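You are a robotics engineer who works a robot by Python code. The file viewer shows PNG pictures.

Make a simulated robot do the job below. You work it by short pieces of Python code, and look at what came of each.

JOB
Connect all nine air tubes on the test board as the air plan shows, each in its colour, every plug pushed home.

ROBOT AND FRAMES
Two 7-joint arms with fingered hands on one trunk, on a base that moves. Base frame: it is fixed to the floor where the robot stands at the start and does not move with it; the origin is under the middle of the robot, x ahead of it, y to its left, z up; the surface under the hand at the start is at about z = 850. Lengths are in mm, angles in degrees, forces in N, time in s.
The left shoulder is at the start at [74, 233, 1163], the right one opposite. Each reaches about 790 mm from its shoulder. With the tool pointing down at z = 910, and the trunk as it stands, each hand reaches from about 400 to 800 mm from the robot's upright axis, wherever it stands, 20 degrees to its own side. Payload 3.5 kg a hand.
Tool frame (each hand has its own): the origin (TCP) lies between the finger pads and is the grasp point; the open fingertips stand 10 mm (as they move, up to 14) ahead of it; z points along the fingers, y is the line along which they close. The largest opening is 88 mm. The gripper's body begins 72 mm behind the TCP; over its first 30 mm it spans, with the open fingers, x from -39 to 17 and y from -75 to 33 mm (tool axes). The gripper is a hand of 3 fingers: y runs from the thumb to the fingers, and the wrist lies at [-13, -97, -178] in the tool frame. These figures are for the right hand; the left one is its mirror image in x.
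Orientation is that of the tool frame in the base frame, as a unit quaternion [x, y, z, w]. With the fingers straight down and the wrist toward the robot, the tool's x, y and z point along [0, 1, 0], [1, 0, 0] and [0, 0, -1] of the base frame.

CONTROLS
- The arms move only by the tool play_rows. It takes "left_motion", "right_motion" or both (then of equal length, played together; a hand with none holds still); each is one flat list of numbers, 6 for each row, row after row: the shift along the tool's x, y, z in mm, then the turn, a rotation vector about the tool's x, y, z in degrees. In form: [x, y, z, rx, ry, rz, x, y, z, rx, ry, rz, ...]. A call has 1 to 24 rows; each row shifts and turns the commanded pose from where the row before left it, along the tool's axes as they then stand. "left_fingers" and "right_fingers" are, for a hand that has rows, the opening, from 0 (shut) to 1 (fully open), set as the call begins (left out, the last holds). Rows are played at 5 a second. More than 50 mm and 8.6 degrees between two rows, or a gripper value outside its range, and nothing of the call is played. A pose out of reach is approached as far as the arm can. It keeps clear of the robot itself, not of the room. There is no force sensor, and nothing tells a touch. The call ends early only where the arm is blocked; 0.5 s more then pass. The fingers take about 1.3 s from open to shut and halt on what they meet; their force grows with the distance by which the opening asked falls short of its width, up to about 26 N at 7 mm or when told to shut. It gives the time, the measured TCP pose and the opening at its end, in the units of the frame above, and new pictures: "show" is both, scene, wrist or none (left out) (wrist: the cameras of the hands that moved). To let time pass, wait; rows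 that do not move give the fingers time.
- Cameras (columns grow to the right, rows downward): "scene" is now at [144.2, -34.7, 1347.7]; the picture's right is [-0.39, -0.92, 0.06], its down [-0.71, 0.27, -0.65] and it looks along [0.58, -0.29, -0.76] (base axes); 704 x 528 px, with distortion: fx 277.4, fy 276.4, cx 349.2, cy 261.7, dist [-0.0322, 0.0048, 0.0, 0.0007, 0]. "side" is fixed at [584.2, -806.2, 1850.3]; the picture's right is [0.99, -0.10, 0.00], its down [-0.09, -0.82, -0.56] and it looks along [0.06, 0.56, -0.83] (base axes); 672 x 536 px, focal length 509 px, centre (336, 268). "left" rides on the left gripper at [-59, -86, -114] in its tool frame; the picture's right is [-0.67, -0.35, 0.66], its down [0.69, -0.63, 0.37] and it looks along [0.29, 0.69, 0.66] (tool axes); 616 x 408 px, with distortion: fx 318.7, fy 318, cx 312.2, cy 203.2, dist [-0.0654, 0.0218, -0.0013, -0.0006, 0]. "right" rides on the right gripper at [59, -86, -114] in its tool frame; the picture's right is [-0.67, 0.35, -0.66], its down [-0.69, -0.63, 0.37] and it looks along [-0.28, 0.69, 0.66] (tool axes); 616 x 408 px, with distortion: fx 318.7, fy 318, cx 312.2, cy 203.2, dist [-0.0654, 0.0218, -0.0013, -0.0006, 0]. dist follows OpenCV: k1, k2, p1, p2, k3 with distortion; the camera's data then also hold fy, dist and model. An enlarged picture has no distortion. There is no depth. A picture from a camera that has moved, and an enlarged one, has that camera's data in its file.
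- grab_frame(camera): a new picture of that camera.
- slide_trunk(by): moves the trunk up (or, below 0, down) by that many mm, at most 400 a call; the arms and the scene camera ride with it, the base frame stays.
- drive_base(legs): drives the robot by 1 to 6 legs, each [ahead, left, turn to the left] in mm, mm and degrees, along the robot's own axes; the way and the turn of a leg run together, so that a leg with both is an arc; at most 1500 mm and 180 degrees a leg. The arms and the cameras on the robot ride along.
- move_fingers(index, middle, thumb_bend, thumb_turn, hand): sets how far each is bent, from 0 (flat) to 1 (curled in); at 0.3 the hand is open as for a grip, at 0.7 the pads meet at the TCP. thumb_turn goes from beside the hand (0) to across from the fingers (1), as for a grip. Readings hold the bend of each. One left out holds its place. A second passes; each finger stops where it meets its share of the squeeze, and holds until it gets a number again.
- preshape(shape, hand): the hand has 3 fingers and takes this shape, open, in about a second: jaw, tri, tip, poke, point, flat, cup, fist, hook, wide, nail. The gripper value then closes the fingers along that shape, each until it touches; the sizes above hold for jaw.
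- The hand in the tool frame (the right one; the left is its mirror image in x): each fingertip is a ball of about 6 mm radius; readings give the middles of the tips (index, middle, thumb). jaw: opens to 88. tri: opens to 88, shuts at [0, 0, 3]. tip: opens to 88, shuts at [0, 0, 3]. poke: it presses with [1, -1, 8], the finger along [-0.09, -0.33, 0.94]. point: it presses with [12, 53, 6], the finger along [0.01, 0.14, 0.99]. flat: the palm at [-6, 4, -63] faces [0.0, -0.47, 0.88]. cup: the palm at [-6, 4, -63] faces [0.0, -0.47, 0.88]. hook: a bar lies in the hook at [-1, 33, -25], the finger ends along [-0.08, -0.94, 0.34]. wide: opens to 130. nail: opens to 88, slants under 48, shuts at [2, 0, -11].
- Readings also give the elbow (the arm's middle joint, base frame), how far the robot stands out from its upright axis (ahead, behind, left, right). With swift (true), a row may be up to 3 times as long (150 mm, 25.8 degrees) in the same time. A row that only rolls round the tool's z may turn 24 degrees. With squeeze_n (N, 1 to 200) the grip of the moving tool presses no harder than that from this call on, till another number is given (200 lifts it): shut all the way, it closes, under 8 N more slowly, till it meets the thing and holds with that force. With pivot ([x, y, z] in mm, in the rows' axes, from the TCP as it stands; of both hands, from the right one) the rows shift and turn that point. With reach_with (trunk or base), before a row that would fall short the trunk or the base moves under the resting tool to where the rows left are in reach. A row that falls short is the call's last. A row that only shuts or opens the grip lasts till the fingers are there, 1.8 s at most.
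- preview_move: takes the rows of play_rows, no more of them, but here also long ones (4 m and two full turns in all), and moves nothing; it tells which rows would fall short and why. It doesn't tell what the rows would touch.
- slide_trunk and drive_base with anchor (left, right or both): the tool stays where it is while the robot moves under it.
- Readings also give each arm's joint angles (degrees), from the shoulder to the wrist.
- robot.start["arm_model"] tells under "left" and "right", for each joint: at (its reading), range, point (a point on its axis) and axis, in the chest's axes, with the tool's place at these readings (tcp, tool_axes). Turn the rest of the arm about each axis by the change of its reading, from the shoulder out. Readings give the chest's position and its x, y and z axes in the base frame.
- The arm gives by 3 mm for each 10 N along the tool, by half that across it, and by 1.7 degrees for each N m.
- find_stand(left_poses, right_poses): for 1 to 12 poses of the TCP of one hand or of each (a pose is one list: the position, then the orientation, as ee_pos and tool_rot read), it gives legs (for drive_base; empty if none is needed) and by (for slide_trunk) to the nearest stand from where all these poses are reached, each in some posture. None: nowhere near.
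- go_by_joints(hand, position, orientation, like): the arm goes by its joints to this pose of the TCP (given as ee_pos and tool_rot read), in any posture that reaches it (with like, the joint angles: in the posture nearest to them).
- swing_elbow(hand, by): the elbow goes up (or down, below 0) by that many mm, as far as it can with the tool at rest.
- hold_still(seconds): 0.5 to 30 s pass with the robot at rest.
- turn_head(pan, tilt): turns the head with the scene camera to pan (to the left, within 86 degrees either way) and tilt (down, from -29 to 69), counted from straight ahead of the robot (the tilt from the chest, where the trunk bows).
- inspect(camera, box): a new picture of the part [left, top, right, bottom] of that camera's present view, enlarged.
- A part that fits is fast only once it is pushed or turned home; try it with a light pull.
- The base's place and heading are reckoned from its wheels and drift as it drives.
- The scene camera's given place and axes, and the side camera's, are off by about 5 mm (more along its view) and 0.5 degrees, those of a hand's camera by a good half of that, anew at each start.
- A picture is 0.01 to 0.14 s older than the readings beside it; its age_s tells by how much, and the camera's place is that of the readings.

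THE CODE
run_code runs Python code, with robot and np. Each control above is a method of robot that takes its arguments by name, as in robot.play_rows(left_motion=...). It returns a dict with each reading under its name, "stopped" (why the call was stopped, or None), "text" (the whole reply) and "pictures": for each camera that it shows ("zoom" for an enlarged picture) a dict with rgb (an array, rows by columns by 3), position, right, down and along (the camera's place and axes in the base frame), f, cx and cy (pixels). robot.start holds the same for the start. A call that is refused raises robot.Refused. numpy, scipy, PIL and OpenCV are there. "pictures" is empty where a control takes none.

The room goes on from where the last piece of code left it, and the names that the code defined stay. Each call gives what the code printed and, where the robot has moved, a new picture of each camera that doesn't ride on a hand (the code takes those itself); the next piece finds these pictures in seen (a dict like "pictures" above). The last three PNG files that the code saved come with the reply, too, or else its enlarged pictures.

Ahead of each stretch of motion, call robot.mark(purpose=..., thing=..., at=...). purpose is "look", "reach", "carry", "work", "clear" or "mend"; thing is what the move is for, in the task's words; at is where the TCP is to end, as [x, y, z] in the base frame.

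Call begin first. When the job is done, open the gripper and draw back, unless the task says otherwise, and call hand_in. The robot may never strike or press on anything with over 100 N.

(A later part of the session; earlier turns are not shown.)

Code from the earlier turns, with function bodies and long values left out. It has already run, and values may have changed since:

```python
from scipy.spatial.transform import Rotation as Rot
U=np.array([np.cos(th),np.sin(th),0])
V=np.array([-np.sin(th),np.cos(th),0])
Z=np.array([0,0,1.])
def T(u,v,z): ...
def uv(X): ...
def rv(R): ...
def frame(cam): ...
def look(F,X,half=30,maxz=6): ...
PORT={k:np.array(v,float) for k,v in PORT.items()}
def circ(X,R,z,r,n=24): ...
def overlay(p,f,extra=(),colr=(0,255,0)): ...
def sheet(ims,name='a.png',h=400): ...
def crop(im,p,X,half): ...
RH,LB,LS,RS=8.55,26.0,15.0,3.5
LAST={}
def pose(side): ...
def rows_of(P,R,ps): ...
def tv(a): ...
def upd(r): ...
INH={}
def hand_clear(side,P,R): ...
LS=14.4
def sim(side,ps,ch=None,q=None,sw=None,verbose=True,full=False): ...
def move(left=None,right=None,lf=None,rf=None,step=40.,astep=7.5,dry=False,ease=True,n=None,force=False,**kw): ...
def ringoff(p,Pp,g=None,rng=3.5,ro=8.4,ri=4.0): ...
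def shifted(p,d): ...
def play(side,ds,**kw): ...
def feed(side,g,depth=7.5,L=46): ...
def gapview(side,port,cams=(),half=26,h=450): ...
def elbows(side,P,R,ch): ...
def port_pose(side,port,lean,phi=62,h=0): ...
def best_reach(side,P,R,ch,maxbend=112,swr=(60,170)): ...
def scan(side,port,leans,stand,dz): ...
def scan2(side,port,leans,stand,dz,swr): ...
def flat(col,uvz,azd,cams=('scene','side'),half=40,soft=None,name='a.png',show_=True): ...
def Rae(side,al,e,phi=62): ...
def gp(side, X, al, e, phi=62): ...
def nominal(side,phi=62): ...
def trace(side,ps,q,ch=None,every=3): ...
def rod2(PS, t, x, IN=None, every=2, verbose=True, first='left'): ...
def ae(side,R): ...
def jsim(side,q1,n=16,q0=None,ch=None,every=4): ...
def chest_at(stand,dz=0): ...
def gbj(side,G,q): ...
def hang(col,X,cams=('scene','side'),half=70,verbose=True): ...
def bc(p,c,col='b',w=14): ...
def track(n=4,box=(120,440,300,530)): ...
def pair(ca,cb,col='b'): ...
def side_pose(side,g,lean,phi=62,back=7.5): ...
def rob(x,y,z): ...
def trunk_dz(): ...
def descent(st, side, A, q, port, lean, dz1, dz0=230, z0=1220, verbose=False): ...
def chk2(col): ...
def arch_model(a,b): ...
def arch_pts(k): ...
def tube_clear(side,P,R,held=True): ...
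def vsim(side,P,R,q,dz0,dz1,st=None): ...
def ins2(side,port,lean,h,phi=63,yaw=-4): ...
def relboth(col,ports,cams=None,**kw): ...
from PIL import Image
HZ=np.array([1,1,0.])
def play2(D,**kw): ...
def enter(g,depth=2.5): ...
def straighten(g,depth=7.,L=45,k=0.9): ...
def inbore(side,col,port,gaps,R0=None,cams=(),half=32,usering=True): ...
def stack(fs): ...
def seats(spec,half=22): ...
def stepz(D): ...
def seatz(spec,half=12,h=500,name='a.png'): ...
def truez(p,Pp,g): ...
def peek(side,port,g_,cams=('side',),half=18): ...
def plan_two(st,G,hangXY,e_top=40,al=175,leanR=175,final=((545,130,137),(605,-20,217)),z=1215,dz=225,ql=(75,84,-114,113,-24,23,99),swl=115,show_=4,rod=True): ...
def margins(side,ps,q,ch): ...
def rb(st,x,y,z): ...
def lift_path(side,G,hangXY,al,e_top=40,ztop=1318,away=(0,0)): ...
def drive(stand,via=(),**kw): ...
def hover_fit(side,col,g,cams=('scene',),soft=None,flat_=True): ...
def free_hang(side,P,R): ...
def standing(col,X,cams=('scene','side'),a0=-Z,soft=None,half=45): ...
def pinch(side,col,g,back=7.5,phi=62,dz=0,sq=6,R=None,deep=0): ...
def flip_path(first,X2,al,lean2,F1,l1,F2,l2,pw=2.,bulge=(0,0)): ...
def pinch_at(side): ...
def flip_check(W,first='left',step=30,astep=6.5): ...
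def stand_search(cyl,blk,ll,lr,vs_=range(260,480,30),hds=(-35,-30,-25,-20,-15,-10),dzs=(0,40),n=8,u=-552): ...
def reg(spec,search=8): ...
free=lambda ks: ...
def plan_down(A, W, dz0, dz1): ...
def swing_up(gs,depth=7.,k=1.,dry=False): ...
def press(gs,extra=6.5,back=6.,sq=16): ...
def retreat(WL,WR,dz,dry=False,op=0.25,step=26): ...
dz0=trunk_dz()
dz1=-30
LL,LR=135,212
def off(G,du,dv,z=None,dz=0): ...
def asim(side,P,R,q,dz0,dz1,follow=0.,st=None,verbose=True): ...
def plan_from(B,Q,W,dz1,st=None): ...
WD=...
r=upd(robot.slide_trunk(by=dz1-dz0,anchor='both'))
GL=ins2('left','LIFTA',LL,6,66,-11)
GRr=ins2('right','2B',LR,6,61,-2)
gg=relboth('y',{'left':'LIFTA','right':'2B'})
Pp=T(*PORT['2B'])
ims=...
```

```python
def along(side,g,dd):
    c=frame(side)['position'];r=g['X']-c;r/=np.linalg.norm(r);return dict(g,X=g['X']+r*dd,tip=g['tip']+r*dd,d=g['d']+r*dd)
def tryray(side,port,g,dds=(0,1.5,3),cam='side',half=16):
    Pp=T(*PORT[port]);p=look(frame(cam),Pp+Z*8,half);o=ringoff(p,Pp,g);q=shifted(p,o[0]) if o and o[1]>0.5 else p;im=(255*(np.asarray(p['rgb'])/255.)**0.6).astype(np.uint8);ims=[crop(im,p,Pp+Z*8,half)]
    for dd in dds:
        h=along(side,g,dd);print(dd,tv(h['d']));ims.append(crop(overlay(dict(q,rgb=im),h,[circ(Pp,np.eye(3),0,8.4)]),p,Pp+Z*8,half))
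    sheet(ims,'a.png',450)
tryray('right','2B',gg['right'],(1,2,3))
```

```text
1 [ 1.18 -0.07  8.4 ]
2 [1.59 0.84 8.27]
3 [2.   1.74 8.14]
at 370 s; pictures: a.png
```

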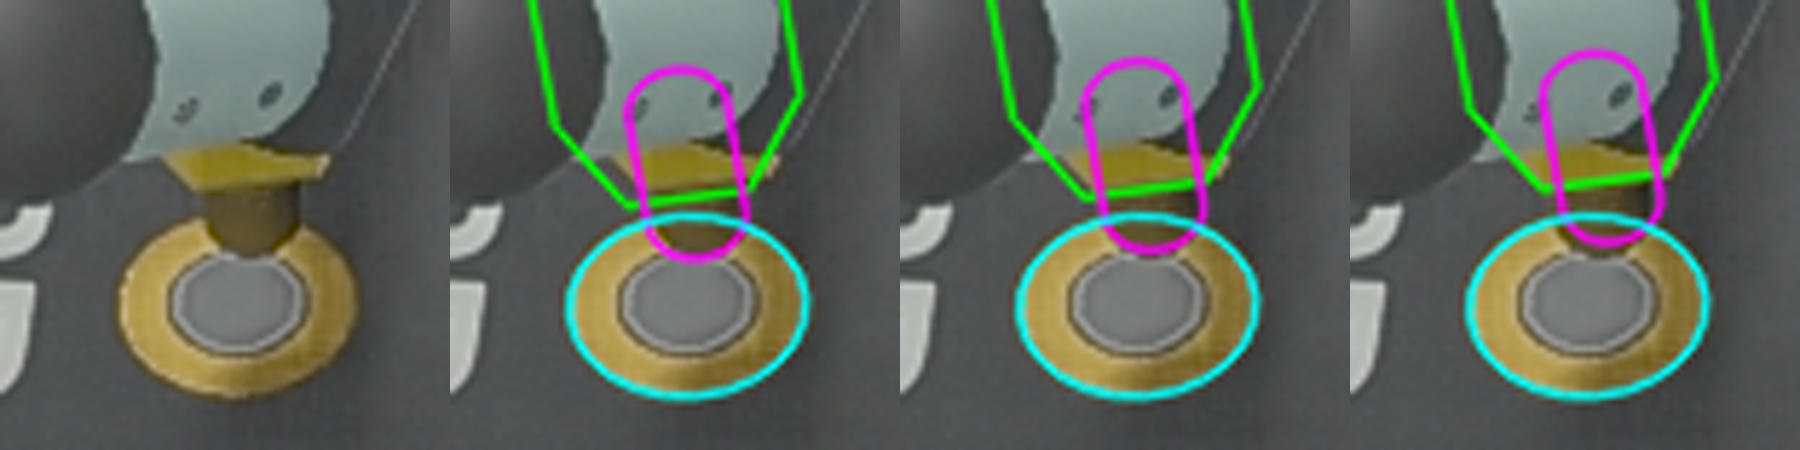

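```python
gg['right']=along('right',gg['right'],2.1)
robot.mark(purpose='work',thing='yellow plugs into 2B and LIFT A',at=[float(x) for x in pose('right')[0]-Z*22])
play2({s:[-g['d']*HZ-Z*(g['d'][2]-2.2)*0.6,-Z*(g['d'][2]-2.2)*0.4] for s,g in gg.items()})
gg=relboth('y',{'left':'LIFTA','right':'2B'});Image.open('a.png').save('b.png')
tryray('right','2B',gg['right'],(0,1,2))
```

```text
t 370.8 left asked [-1.5 -1.3 -3.8] went [-1.  -2.8 -2.1] [[-3.9, 3.3, -9.5], [0.8, -9.7, -9.4]]
t 370.8 right asked [-1.6 -0.9 -6.1] went [-2.5 -1.  -4.7] [[3.5, 4.4, -10.1], [2.0, -9.8, -11.1]]
left LIFTA
  ring left (array([-1.72,  0.06]), 0.88)
  ring side (array([0.17, 0.05]), 0.95)
 [125.64 179.92 922.85] a [-0.016, 0.088, -0.996] tip [125.21 182.34 895.56] inl 0.79 n 73 sc 17.9 sd [0.13 0.64 0.08] [0.44 0.86 0.72] off [[0.0, 0.0], [0.0, 0.0]]
  centre [-20.79  -8.96   0.53] phi 69.8 yaw -14.3 off-flat -1 tips in plug [[2.5, -7.6, -21.7], [2.8, 6.2, -22.8]] inl 0.79 n 73
tip - port [ 0.21 -1.66  2.2 ] gap 16.5 reading error [ 0.57 -0.14 -1.62]
right 2B
  ring right (array([ 0.72, -1.39]), 0.92)
  ring side (array([0.22, 0.22]), 0.93)
 [-28.45  14.7  925.12] a [0.046, 0.114, -0.992] tip [-27.18  17.83 897.93] inl 0.82 n 40 sc 12.9 sd [0.35 0.49 0.34] [1.52 0.75 0.81] off [[0.0, 0.0], [-0.0, -0.0]]
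  centre [21.09 -4.8  -2.03] phi 55.2 yaw 2.4 off-flat -21 tips in plug [[9.3, 5.0, -18.6], [-4.6, 2.7, -21.0]] inl 0.82 n 40
tip - port [-1.18 -2.17  2.56] gap 16.9 reading error [ 1.51 -0.41 -0.11]
0 [-1.18 -2.17  2.56]
1 [-0.77 -1.27  2.42]
2 [-0.35 -0.37  2.29]
at 371 s; pictures: scene, side, b.png, a.png
```

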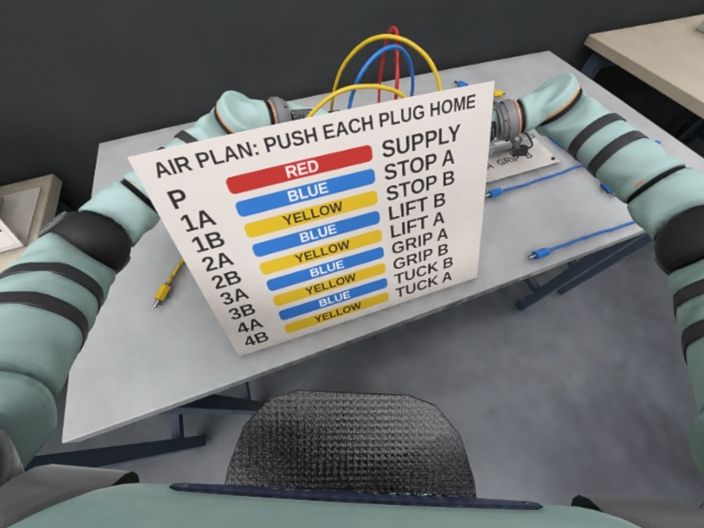

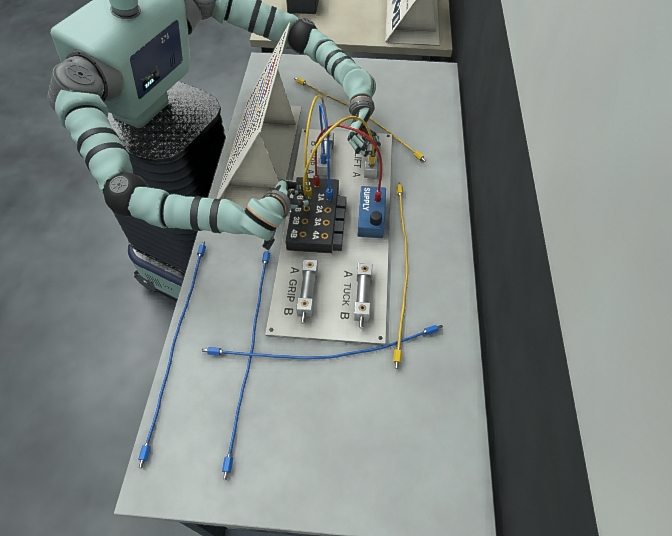

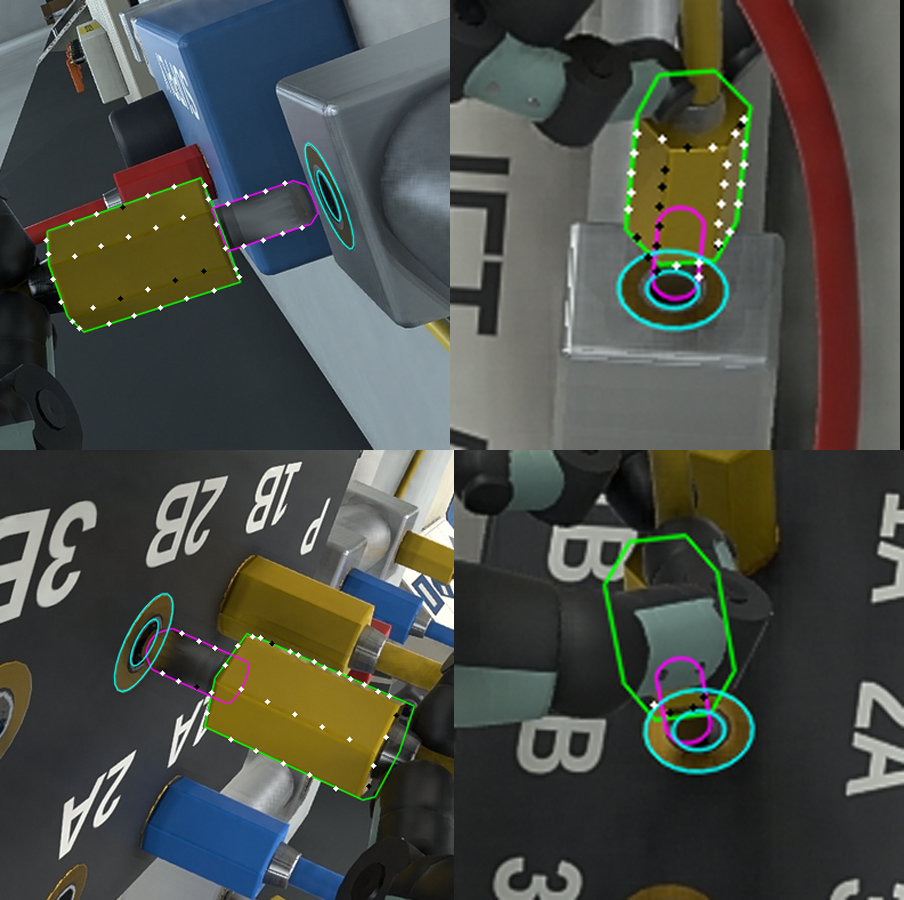

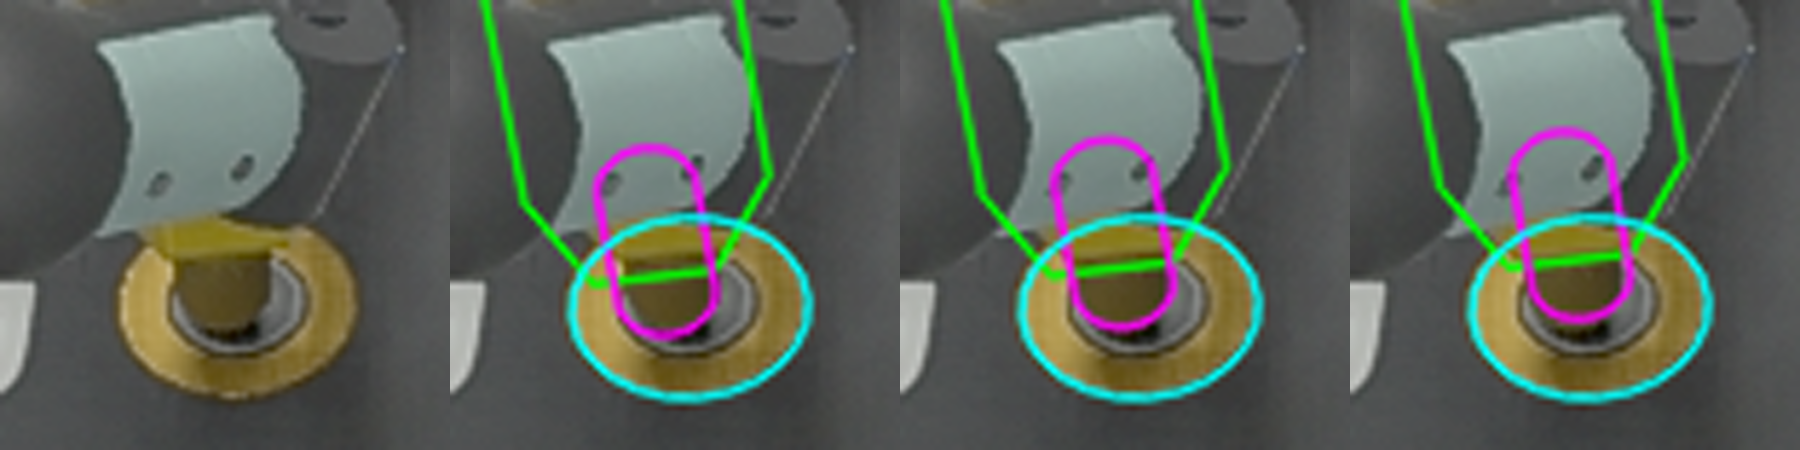

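```python
gg['right']=along('right',gg['right'],1.5)
play2({s:enter(g) for s,g in gg.items()})
gg=relboth('y',{'left':'LIFTA','right':'2B'})
```

```text
t 371.9 left asked [-0.2  1.7 -4.7] went [-0.8  1.4 -3.9] [[-6.5, 1.5, -10.2], [0.3, -9.5, -10.0]]
t 371.9 right asked [ 0.6  0.8 -4.9] went [-0.5  0.3 -4.7] [[3.5, 4.4, -10.1], [2.0, -9.8, -11.1]]
left LIFTA
  ring left (array([-2.05, -0.27]), 0.9)
  ring side (array([0.12, 0.  ]), 0.92)
 [126.55 185.68 919.75] a [0.045, 0.246, -0.968] tip [127.78 192.43 893.22] inl 0.62 n 60 sc 13.1 sd [0.15 0.63 0.09] [0.75 0.55 0.92] off [[0.0, 0.0], [-0.1, 0.0]]
  centre [-19.95 -12.83  -1.9 ] phi 73.6 yaw -23.4 off-flat -22 tips in plug [[7.1, -4.2, -19.7], [-0.9, 5.9, -21.2]] inl 0.62 n 60
tip - port [ 2.78  8.43 -0.15] gap 13.8 reading error [ 0.99 -0.12 -1.81]
right 2B
  ring right (array([ 0.55, -1.93]), 0.93)
  ring side (array([0.22, 0.38]), 0.9)
 [-28.34  14.88 920.93] a [0.051, 0.097, -0.994] tip [-26.93  17.54 893.7 ] inl 0.79 n 33 sc 12.7 sd [0.4  0.55 0.35] [1.59 0.82 1.17] off [[0.0, 0.0], [0.0, 0.0]]
  centre [20.92 -4.89 -2.02] phi 55.5 yaw 1.5 off-flat -21 tips in plug [[9.2, 4.7, -18.7], [-4.8, 2.5, -20.9]] inl 0.79 n 33
tip - port [-0.93 -2.46 -1.67] gap 12.6 reading error [ 1.92 -0.5   0.27]
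at 372 s; pictures: scene, side, a.png
```

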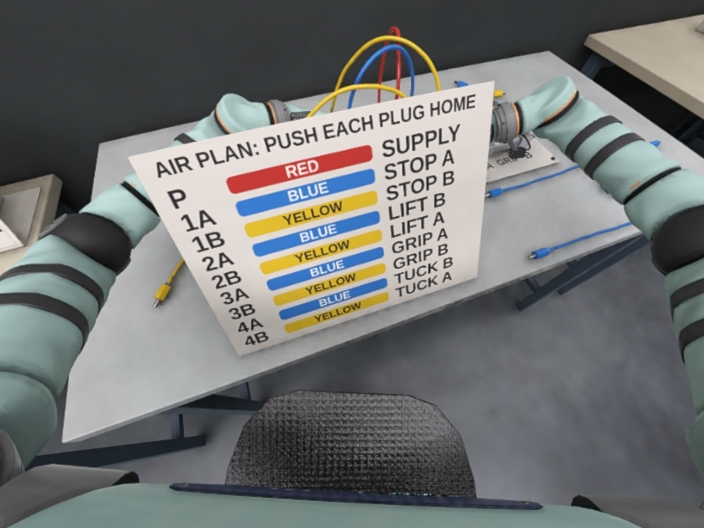

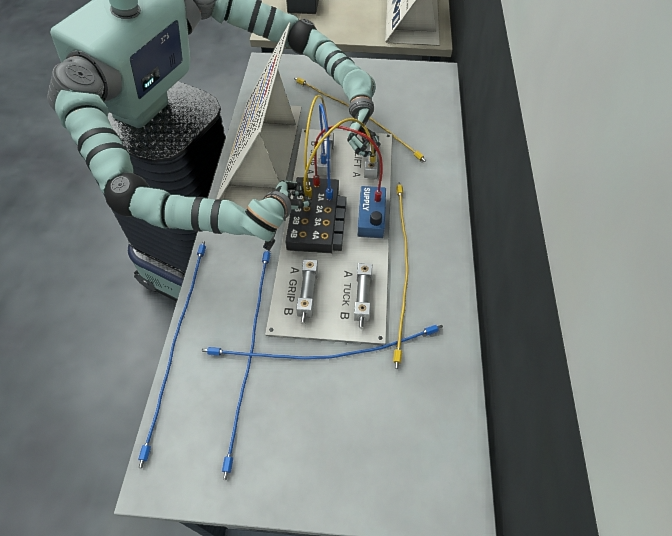

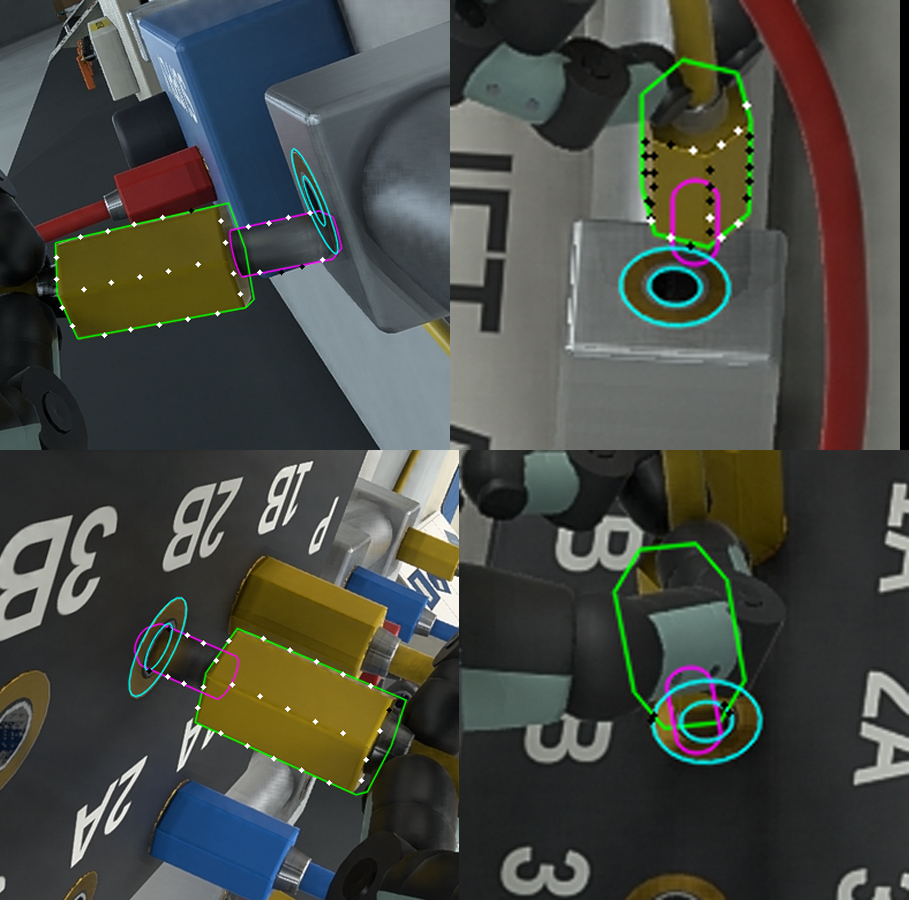

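```python
gR=along('right',gg['right'],2.0);print(tv(gR['d']))
gL=gg['left']
P,R=pose('left');c,Rh=INH['left'];tipL=P+R@(c+Rh[:,2]*(LB/2+LS));w=np.cross(gL['a'],-Z);w=w/np.linalg.norm(w)*np.arccos(-gL['a'][2])*0.7
Q=Rot.from_rotvec(w).as_matrix();tgt=tipL-gL['d']+Z*4.5
G1=(tgt+Q@(P-tipL),Q@R);print(hand_clear('left',G1[0]-Z*20,G1[1]),tube_clear('left',G1[0]-Z*20,G1[1]),tv(G1[0]-P));sim('left',[G1])
Qh=Rot.from_rotvec(w*0.5).as_matrix()
psL=[(P+Z*4,R),((P+Z*4+G1[0])/2+Z*0.5,Qh@R),G1]
# right: swing up about the bore's mouth
P2,R2=pose('right');c2,Rh2=INH['right'];piv=P2+R2@(c2+Rh2[:,2]*(LB/2+LS+gR['d'][2]));a2=np.array(gR['a']);w2=np.cross(a2,-Z);w2=w2/np.linalg.norm(w2)*np.arccos(-a2[2])*0.7;dz=7+gR['d'][2];psR=[]
for f in (1/3,2/3,1.):
    Q2=Rot.from_rotvec(w2*f).as_matrix();psR.append((piv+Q2@(P2-piv)-Z*dz*f,Q2@R2))
print(hand_clear('right',psR[-1][0]-Z*10,psR[-1][1]),tube_clear('right',psR[-1][0]-Z*10,psR[-1][1]))
robot.mark(purpose='mend',thing='yellow plug over LIFT A again',at=[float(x) for x in G1[0]])
upd(robot.play_rows(left_motion=rows_of(P,R,psL),right_motion=rows_of(P2,R2,psR)));print(LAST['left_fingertips'],LAST['right_fingertips'])
gl=relboth('y',{'left':'LIFTA'})['left'];Image.open('a.png').save('b.png')
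gr=inbore('right','y','2B',(7.5,9.5))
```

```text
[-0.1  -0.66 -1.94]
board 0 (part 0) stand 154 {'P': (107, 15), '1A': (59, 6), '1B': (46, 2)} [-1.27 -0.13  7.41]
sim left rows 1 stand 57 table 28 board 20 lim 56 body 231 err 0.1 dq 13 (part 0) q [ 60.  33. -34.  67. -63.  37.  34.] sw 54
board 7 (part 15) stand 76 {'P': (57, 10), '1A': (58, 16), '1B': (13, 10)}
[[-3.5, 2.6, -10.1], [8.0, -1.9, -49.0], [1.5, -10.5, -10.0]] [[3.5, 4.5, -9.4], [-6.7, -2.1, -49.4], [2.0, -9.8, -11.1]]
left LIFTA
  ring left (array([-0.83,  0.84]), 0.64)
  ring side (array([0.12, 0.05]), 0.92)
 [123.96 180.81 925.58] a [-0.009, 0.015, -1.0] tip [123.7  181.22 898.18] inl 0.55 n 73 sc 10.9 sd [0.17 0.64 0.15] [0.87 0.46 0.82] off [[0.0, 0.0], [0.1, 0.0]]
  centre [-19.42 -10.69   0.39] phi 72.2 yaw -20.0 off-flat -16 tips in plug [[7.8, -1.8, -21.8], [-1.9, 8.3, -21.8]] inl 0.55 n 73
tip - port [-1.3  -2.78  4.81] gap 19.2 reading error [-0.51 -0.37 -1.  ]
right 2B gap 6.3 a [-0.045, -0.068, -0.997] soft [0.15]  centre [20.83 -3.25  1.55] phi 61.3 yaw -1.7 off-flat -11 tips in plug [[7.2, 0.8, -20.7], [-6.3, -4.0, -22.4]] inl 0.94 n 35
at 373 s; pictures: scene, side, b.png, a.png
```

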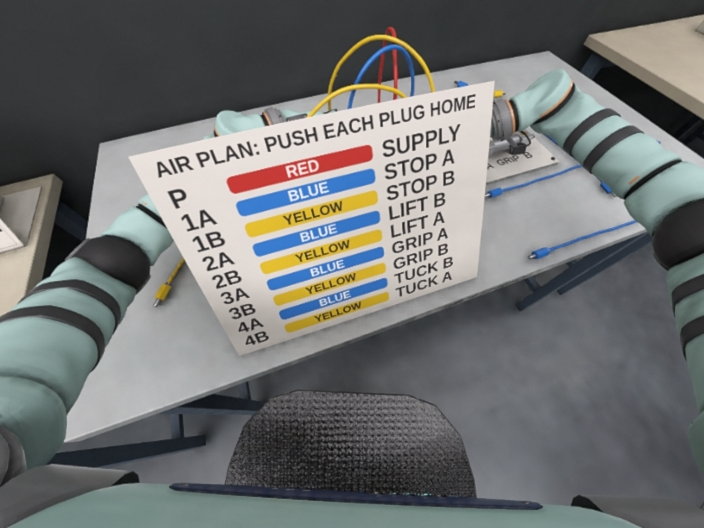

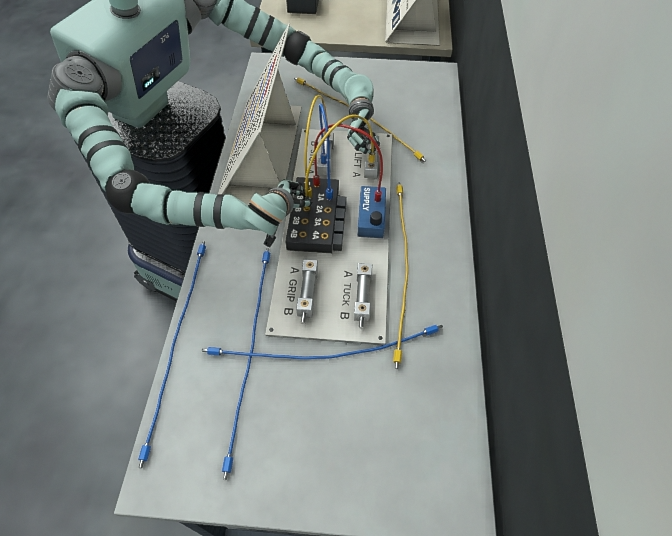

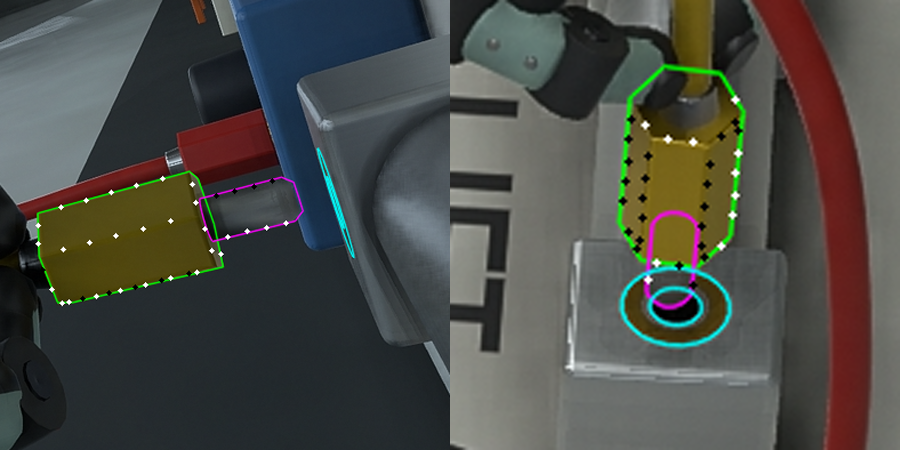

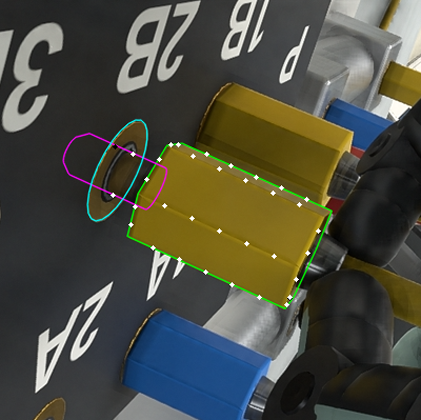

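```python
print(uv(frame('left')['position']),uv(frame('side')['position']),hand_clear('left',*pose('left')))
tryray('left','LIFTA',gl,(0,-1.5,-3),half=20)
```

```text
[ 78.71 313.07 899.88] [ 111.55 -790.49 1849.69] board 19 (part 0) stand 157
0 [-1.3  -2.78  4.81]
-1.5 [-1.77 -1.38  4.54]
-3 [-2.25  0.02  4.27]
at 373 s; pictures: a.png
```

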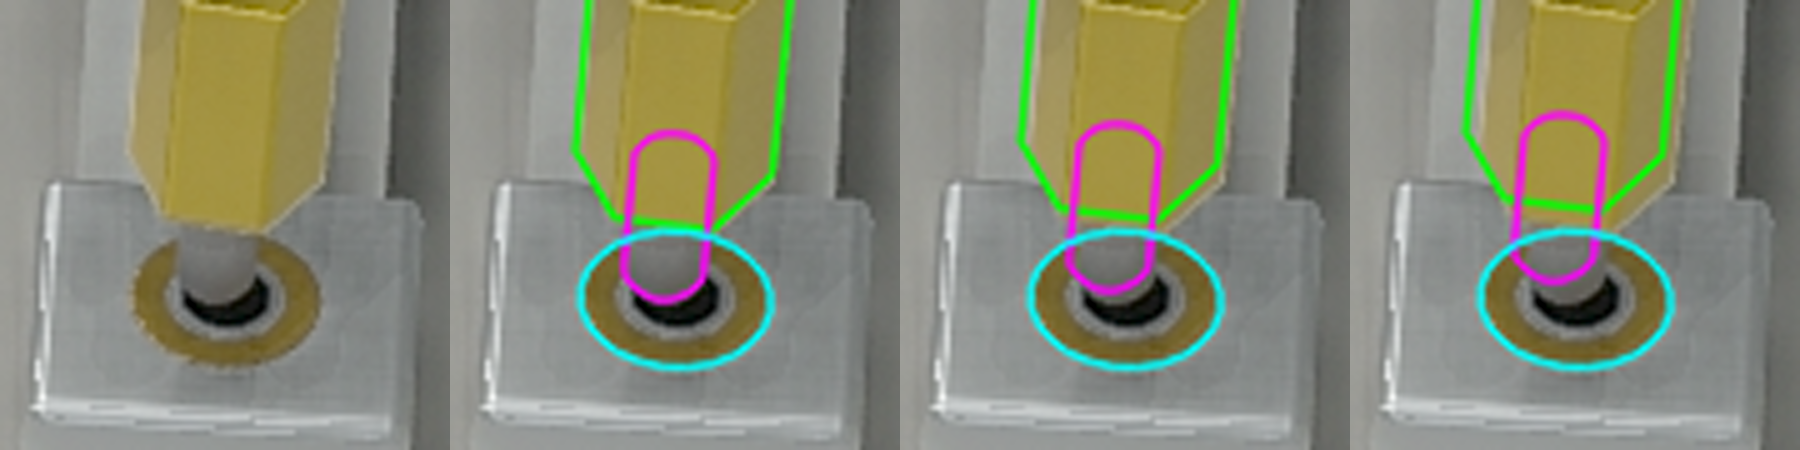

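```python
gl=along('left',gl,0.2)
robot.mark(purpose='work',thing='yellow plug into LIFT A',at=[float(x) for x in pose('left')[0]-gl['d']-Z*7])
play2({'left':[-gl['d']*HZ-Z*1.5,-Z*(gl['d'][2]-3.5)]})
gl=relboth('y',{'left':'LIFTA'})['left'];Image.open('a.png').save('b.png')
tryray('left','LIFTA',gl,(0,1,-1),half=16)
```

```text
t 374.3 left asked [ 1.2  3.  -2.8] went [ 1.8  1.4 -3.9] [[-3.5, 2.6, -10.1], [1.5, -10.5, -10.0]]
left LIFTA
  ring left (array([0.88, 2.04]), 0.45)
  ring side (array([0.05, 0.07]), 0.97)
 [125.54 183.69 922.36] a [-0.006, 0.028, -1.0] tip [125.37 184.46 894.97] inl 0.57 n 72 sc 11.9 sd [0.27 0.91 0.55] [0.95 0.48 0.98] off [[0.0, 0.5], [-0.0, 0.0]]
  centre [-19.99 -11.11  -0.72] phi 72.6 yaw -20.6 off-flat -17 tips in plug [[6.9, -2.7, -22.2], [-2.5, 7.6, -22.0]] inl 0.57 n 72
tip - port [0.37 0.46 1.61] gap 16.0 reading error [0. 0. 0.]
0 [0.37 0.46 1.61]
1 [ 0.69 -0.47  1.79]
-1 [0.05 1.39 1.42]
at 374 s; pictures: scene, side, b.png, a.png
```

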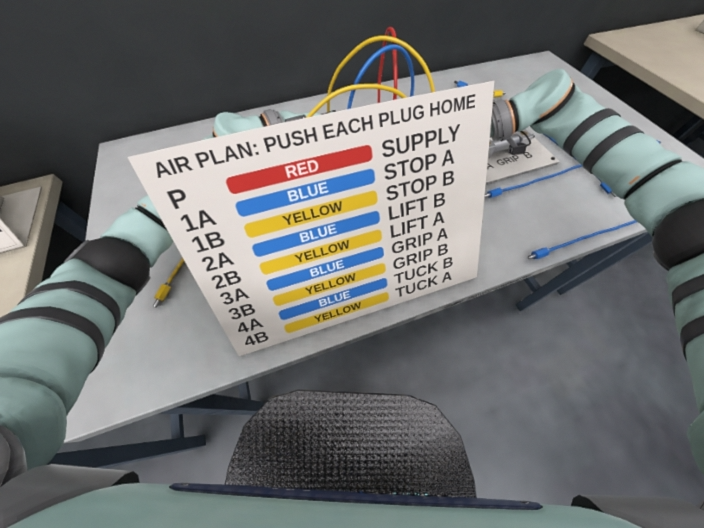

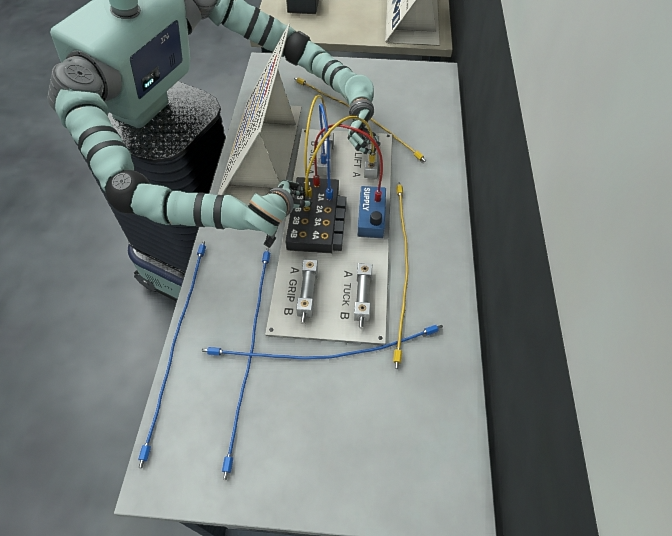

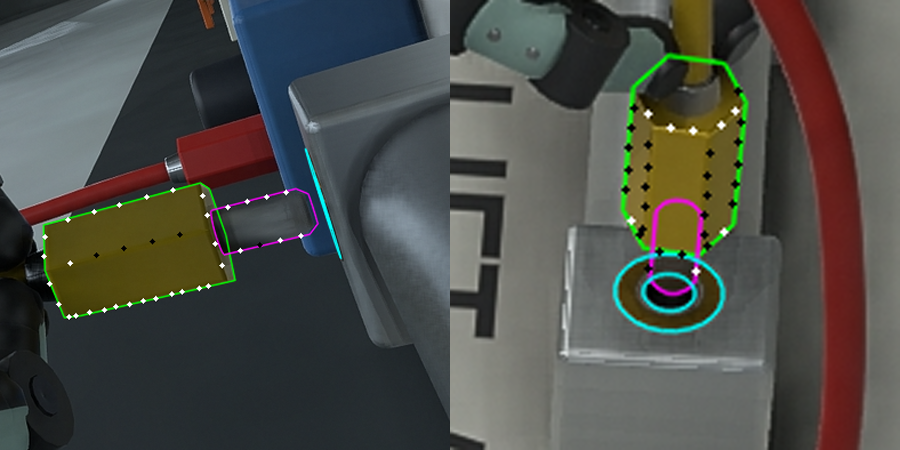

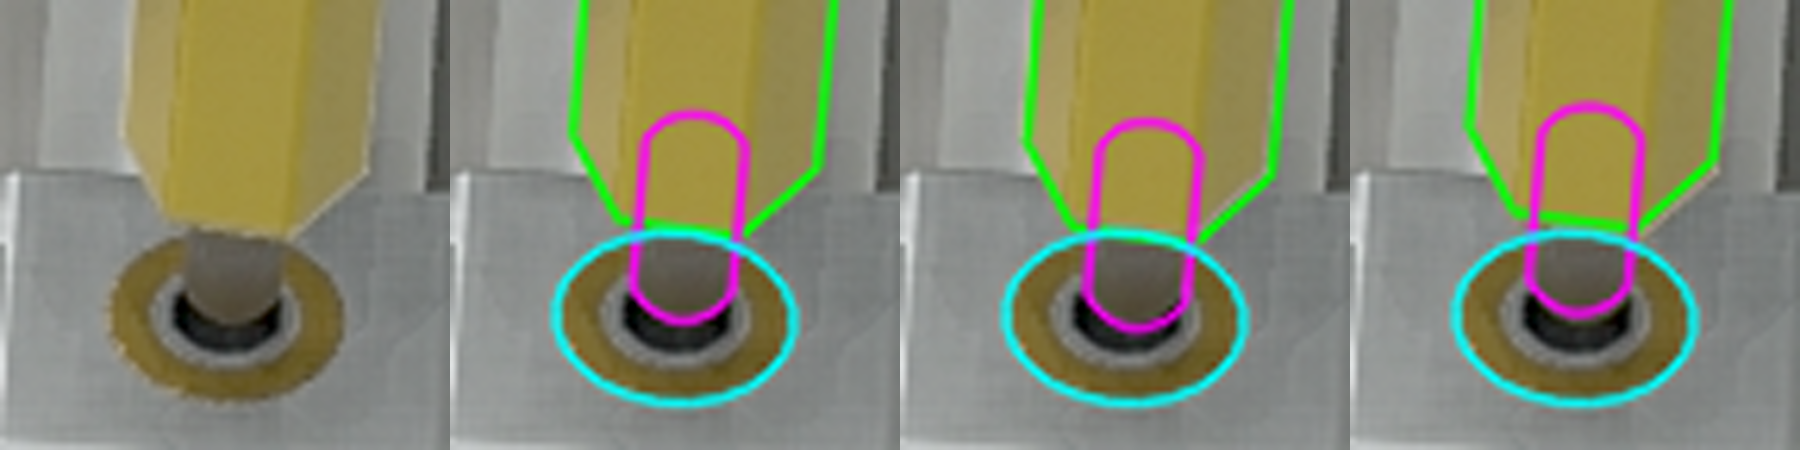

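```python
play2({'left':[-U*0.3-V*0.5-Z*1,-Z*1.7,-Z*1.8]})
gl=relboth('y',{'left':'LIFTA'})['left'];Image.open('a.png').save('b.png')
tryray('left','LIFTA',gl,(0,),half=16)
```

```text
t 375.2 left asked [-0.3 -0.5 -4.5] went [-1.7  0.7 -2.9] [[-3.5, 2.6, -10.1], [1.5, -10.5, -10.0]]
left LIFTA
  ring left (array([-1.17, -0.51]), 0.09)
  ring side (array([0.22, 0.  ]), 0.93)
 [125.03 183.28 918.51] a [-0.003, 0.022, -1.0] tip [124.94 183.89 891.12] inl 0.54 n 72 sc 11.2 sd [0.27 0.93 0.58] [0.97 0.5  0.89] off [[-1.4, 0.1], [0.0, 0.0]]
  centre [-20.34 -11.36   1.1 ] phi 72.2 yaw -20.6 off-flat -17 tips in plug [[8.1, -1.7, -23.1], [-1.5, 8.5, -22.9]] inl 0.54 n 72
tip - port [-0.06 -0.11 -2.25] gap 12.1 reading error [0. 0. 0.]
0 [-0.06 -0.11 -2.25]
at 375 s; pictures: scene, side, b.png, a.png
```

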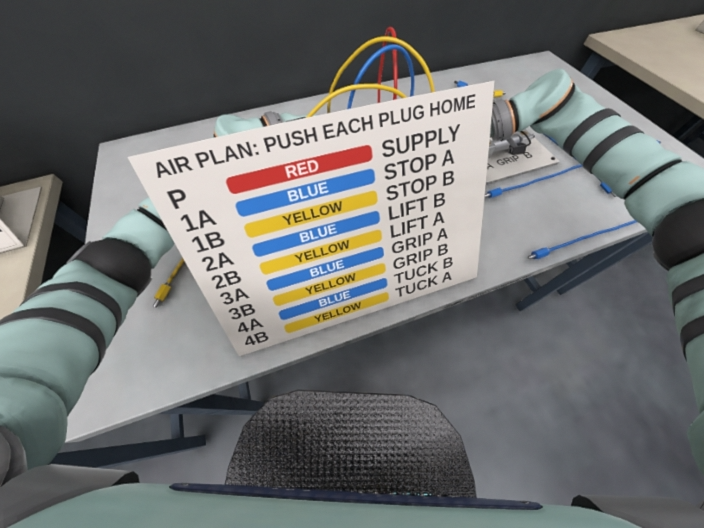

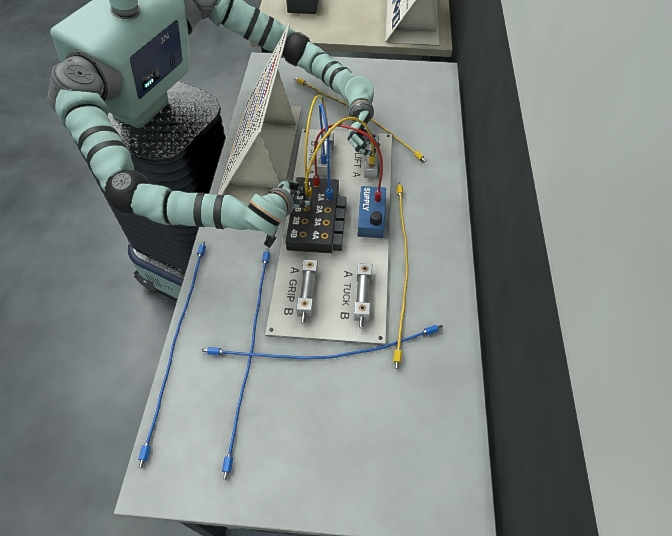

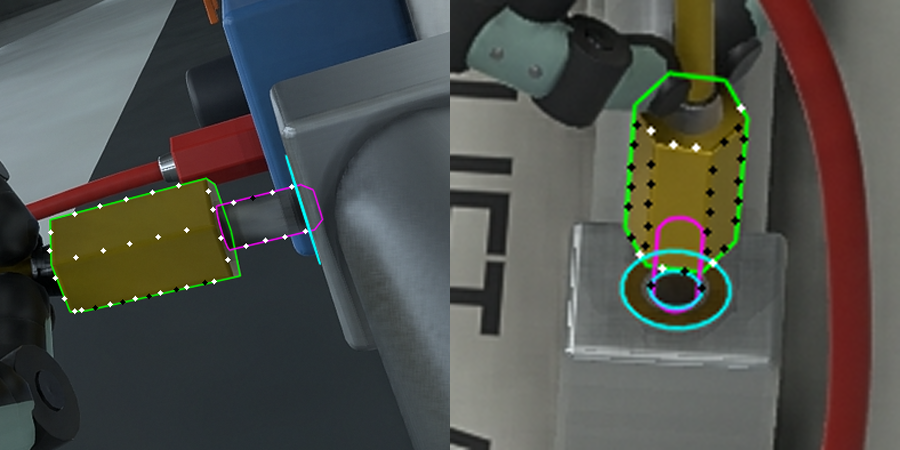

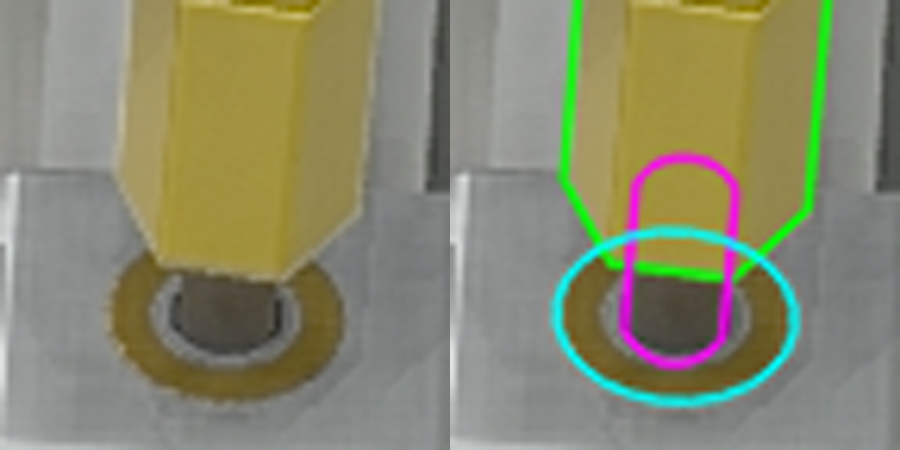

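```python
P,R=pose('left');piv=P+R@np.array([-1.0,-4,-10.]);Rn=ins2('left','LIFTA',LL,0,64,-17)[1];w=rv(Rn@R.T);print(np.degrees(np.linalg.norm(w)),np.degrees(tv(w)))
w=w-Z*(w@Z)
ps=[(P-Z*2.5,R),(P-Z*5,R)]
for f in (.5,1.):
    Q=Rot.from_rotvec(w*f).as_matrix();ps.append((piv+Q@(P-piv)-Z*5,Q@R))
print([hand_clear('left',*p) for p in ps],hand_clear('left',ps[-1][0]-Z*10,ps[-1][1]),tube_clear('left',ps[-1][0]-Z*10,ps[-1][1]));sim('left',ps)
upd(robot.play_rows(left_motion=rows_of(P,R,ps)));print(LAST['left_fingertips'])
gl,gr=stack([lambda:inbore('left','y','LIFTA',(6,8),cams=('side',)),lambda:inbore('right','y','2B',(5.5,7.5))])
```

```text
7.657006754715335 [6.46 3.57 2.04]
['board 10 (part 0) stand 155', 'board 7 (part 0) stand 155', 'board 17 (part 0) stand 158', 'board 25 (part 14) stand 161'] board 15 (part 14) stand 159 {'P': (110, 15), '1A': (61, 6), '1B': (49, 2)}
sim left rows 4 stand 58 table 15 board 7 lim 55 body 228 err 0.2 dq 7 (part 0) q [ 63.  37. -40.  67. -66.  36.  44.] sw 61
[[-3.5, 2.6, -10.1], [7.1, -2.1, -50.4], [1.5, -10.5, -10.0]]
left LIFTA gap 6.6 a [-0.033, 0.044, -0.998] soft [0.15, 0.15]  centre [-19.67 -10.68   1.8 ] phi 67.3 yaw -18.0 off-flat -20 tips in plug [[7.5, -3.2, -22.7], [-1.5, 7.6, -23.0]] inl 0.52 n 61
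right 2B gap 6.1 a [-0.05, -0.079, -0.996] soft [0.15]  centre [20.5  -2.82  1.75] phi 61.9 yaw -2.0 off-flat -14 tips in plug [[6.7, -0.8, -21.4], [-6.8, -4.7, -22.1]] inl 0.94 n 35
at 376 s; pictures: scene, side, a.png
```

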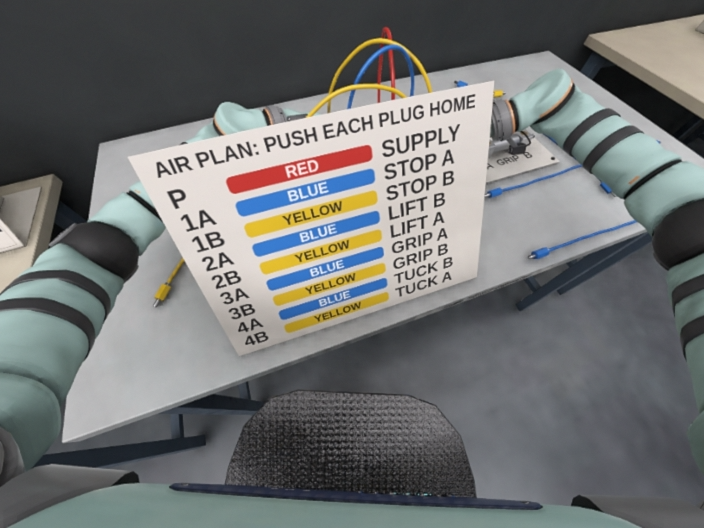

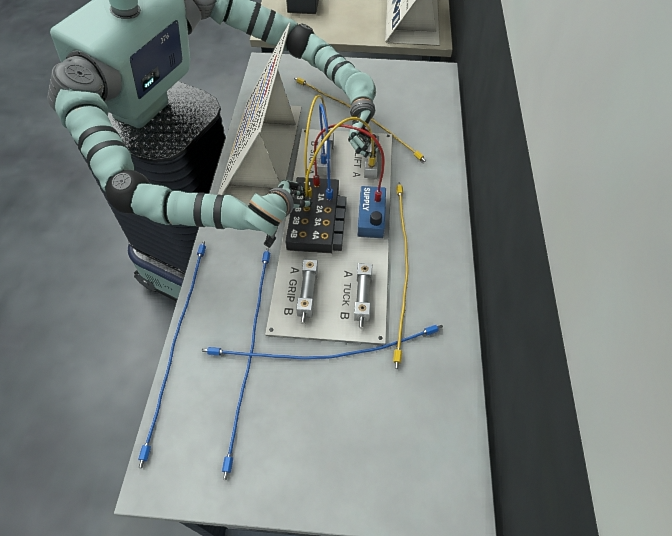

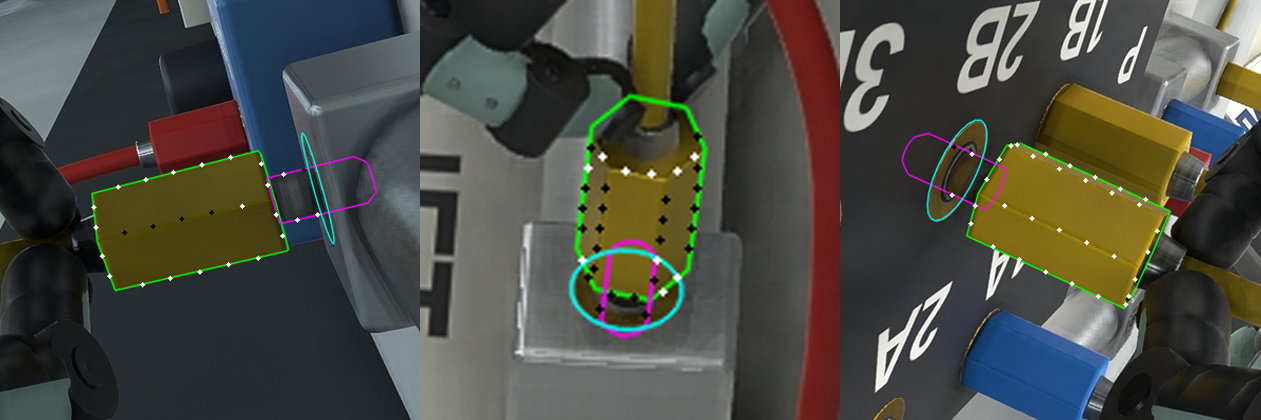

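```python
robot.mark(purpose='work',thing='press the yellow plugs home in 2B and LIFT A',at=[float(x) for x in pose('right')[0]-Z*7])
def press2(gs,lat={},extra=6.5,back=6.,sq=16):
    D={s_:[-Z*(g_['gap']+extra)/4+lat.get(s_,Z*0)/2]*2+[-Z*(g_['gap']+extra)/4]*2+[Z*0,Z*0,Z*back] for s_,g_ in gs.items()};return play2(D,squeeze_n=sq)
press2({'left':gl,'right':gr},{'right':-U*0.8-V*1.4,'left':-U*0.6+V*0.8})
gl,gr=stack([lambda:inbore('left','y','LIFTA',(0,2)),lambda:inbore('right','y','2B',(0,2))]);Image.open('a.png').save('b.png')
seatz([('left','LIFTA'),('right','2B')],h=400)
```

```text
t 378.4 left asked [-0.6  0.8 -7.1] went [-0.4  1.9 -5.6] [[-3.5, 2.6, -10.1], [2.1, -9.9, -11.5]]
t 378.4 right asked [-0.8 -1.4 -6.6] went [-2.3 -1.3 -6.8] [[3.0, 4.2, -10.5], [1.1, -9.5, -12.1]]
left LIFTA gap 1.9 a [-0.008, -0.001, -1.0] soft [0.8]  centre [-18.98  -9.53   1.95] phi 64.3 yaw -16.9 off-flat 30 tips in plug [[6.3, -3.7, -21.9], [-0.4, 8.1, -23.6]] inl 0.88 n 26
right 2B gap -0.3 a [-0.036, -0.059, -0.998] soft [0.8]  centre [19.55 -3.13  2.55] phi 60.7 yaw -1.4 off-flat -14 tips in plug [[7.4, -1.5, -21.0], [-5.8, -5.3, -23.1]] inl 0.94 n 31
at 378 s; pictures: scene, side, b.png, a.png
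```

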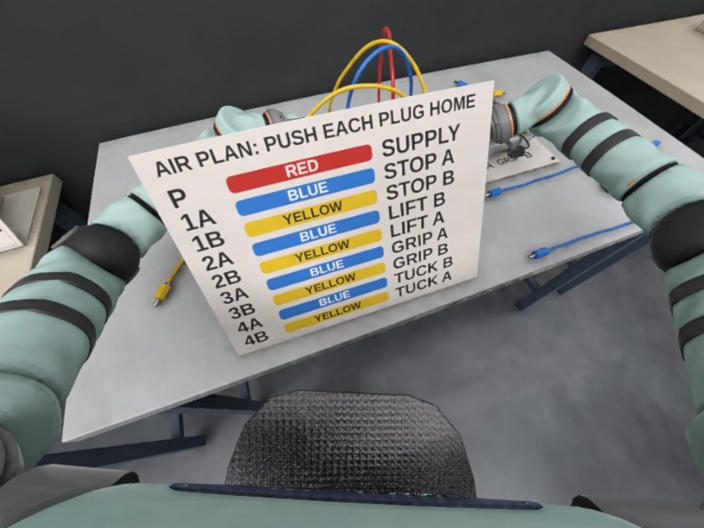

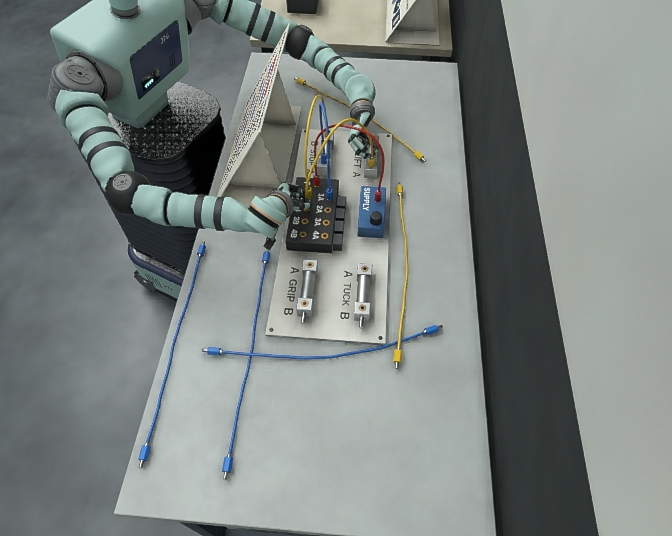

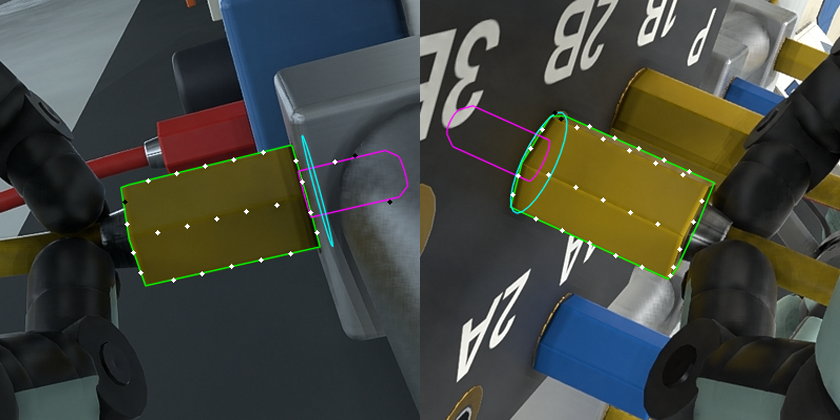

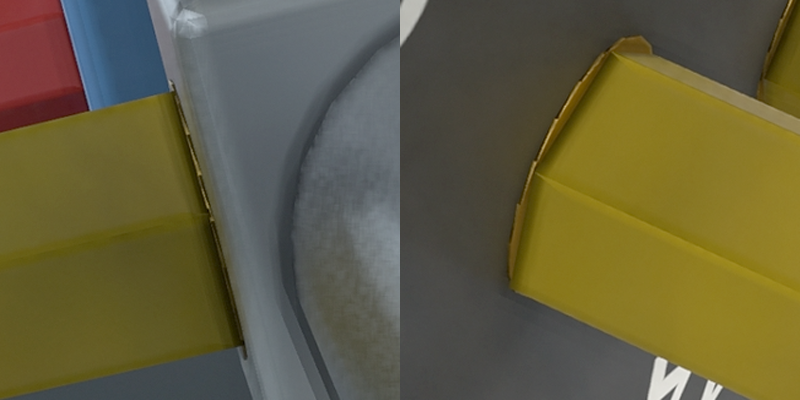

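```python
robot.mark(purpose='work',thing='light pull on the yellow plugs in 2B and LIFT A',at=[float(x) for x in pose('right')[0]+Z*3])
play2({s:[Z*1.5,Z*1.5] for s in ('left','right')})
seatz([('left','LIFTA'),('right','2B')],h=400)
```

```text
t 379.3 left asked [0. 0. 3.] went [-0.5 -0.5  0. ] [[-2.6, 2.3, -11.4], [2.1, -9.9, -11.5]]
t 379.3 right asked [0. 0. 3.] went [ 0.6 -0.7  0.8] [[2.9, 4.3, -10.0], [0.3, -10.8, -11.0]]
at 379 s; pictures: scene, side, a.png
```

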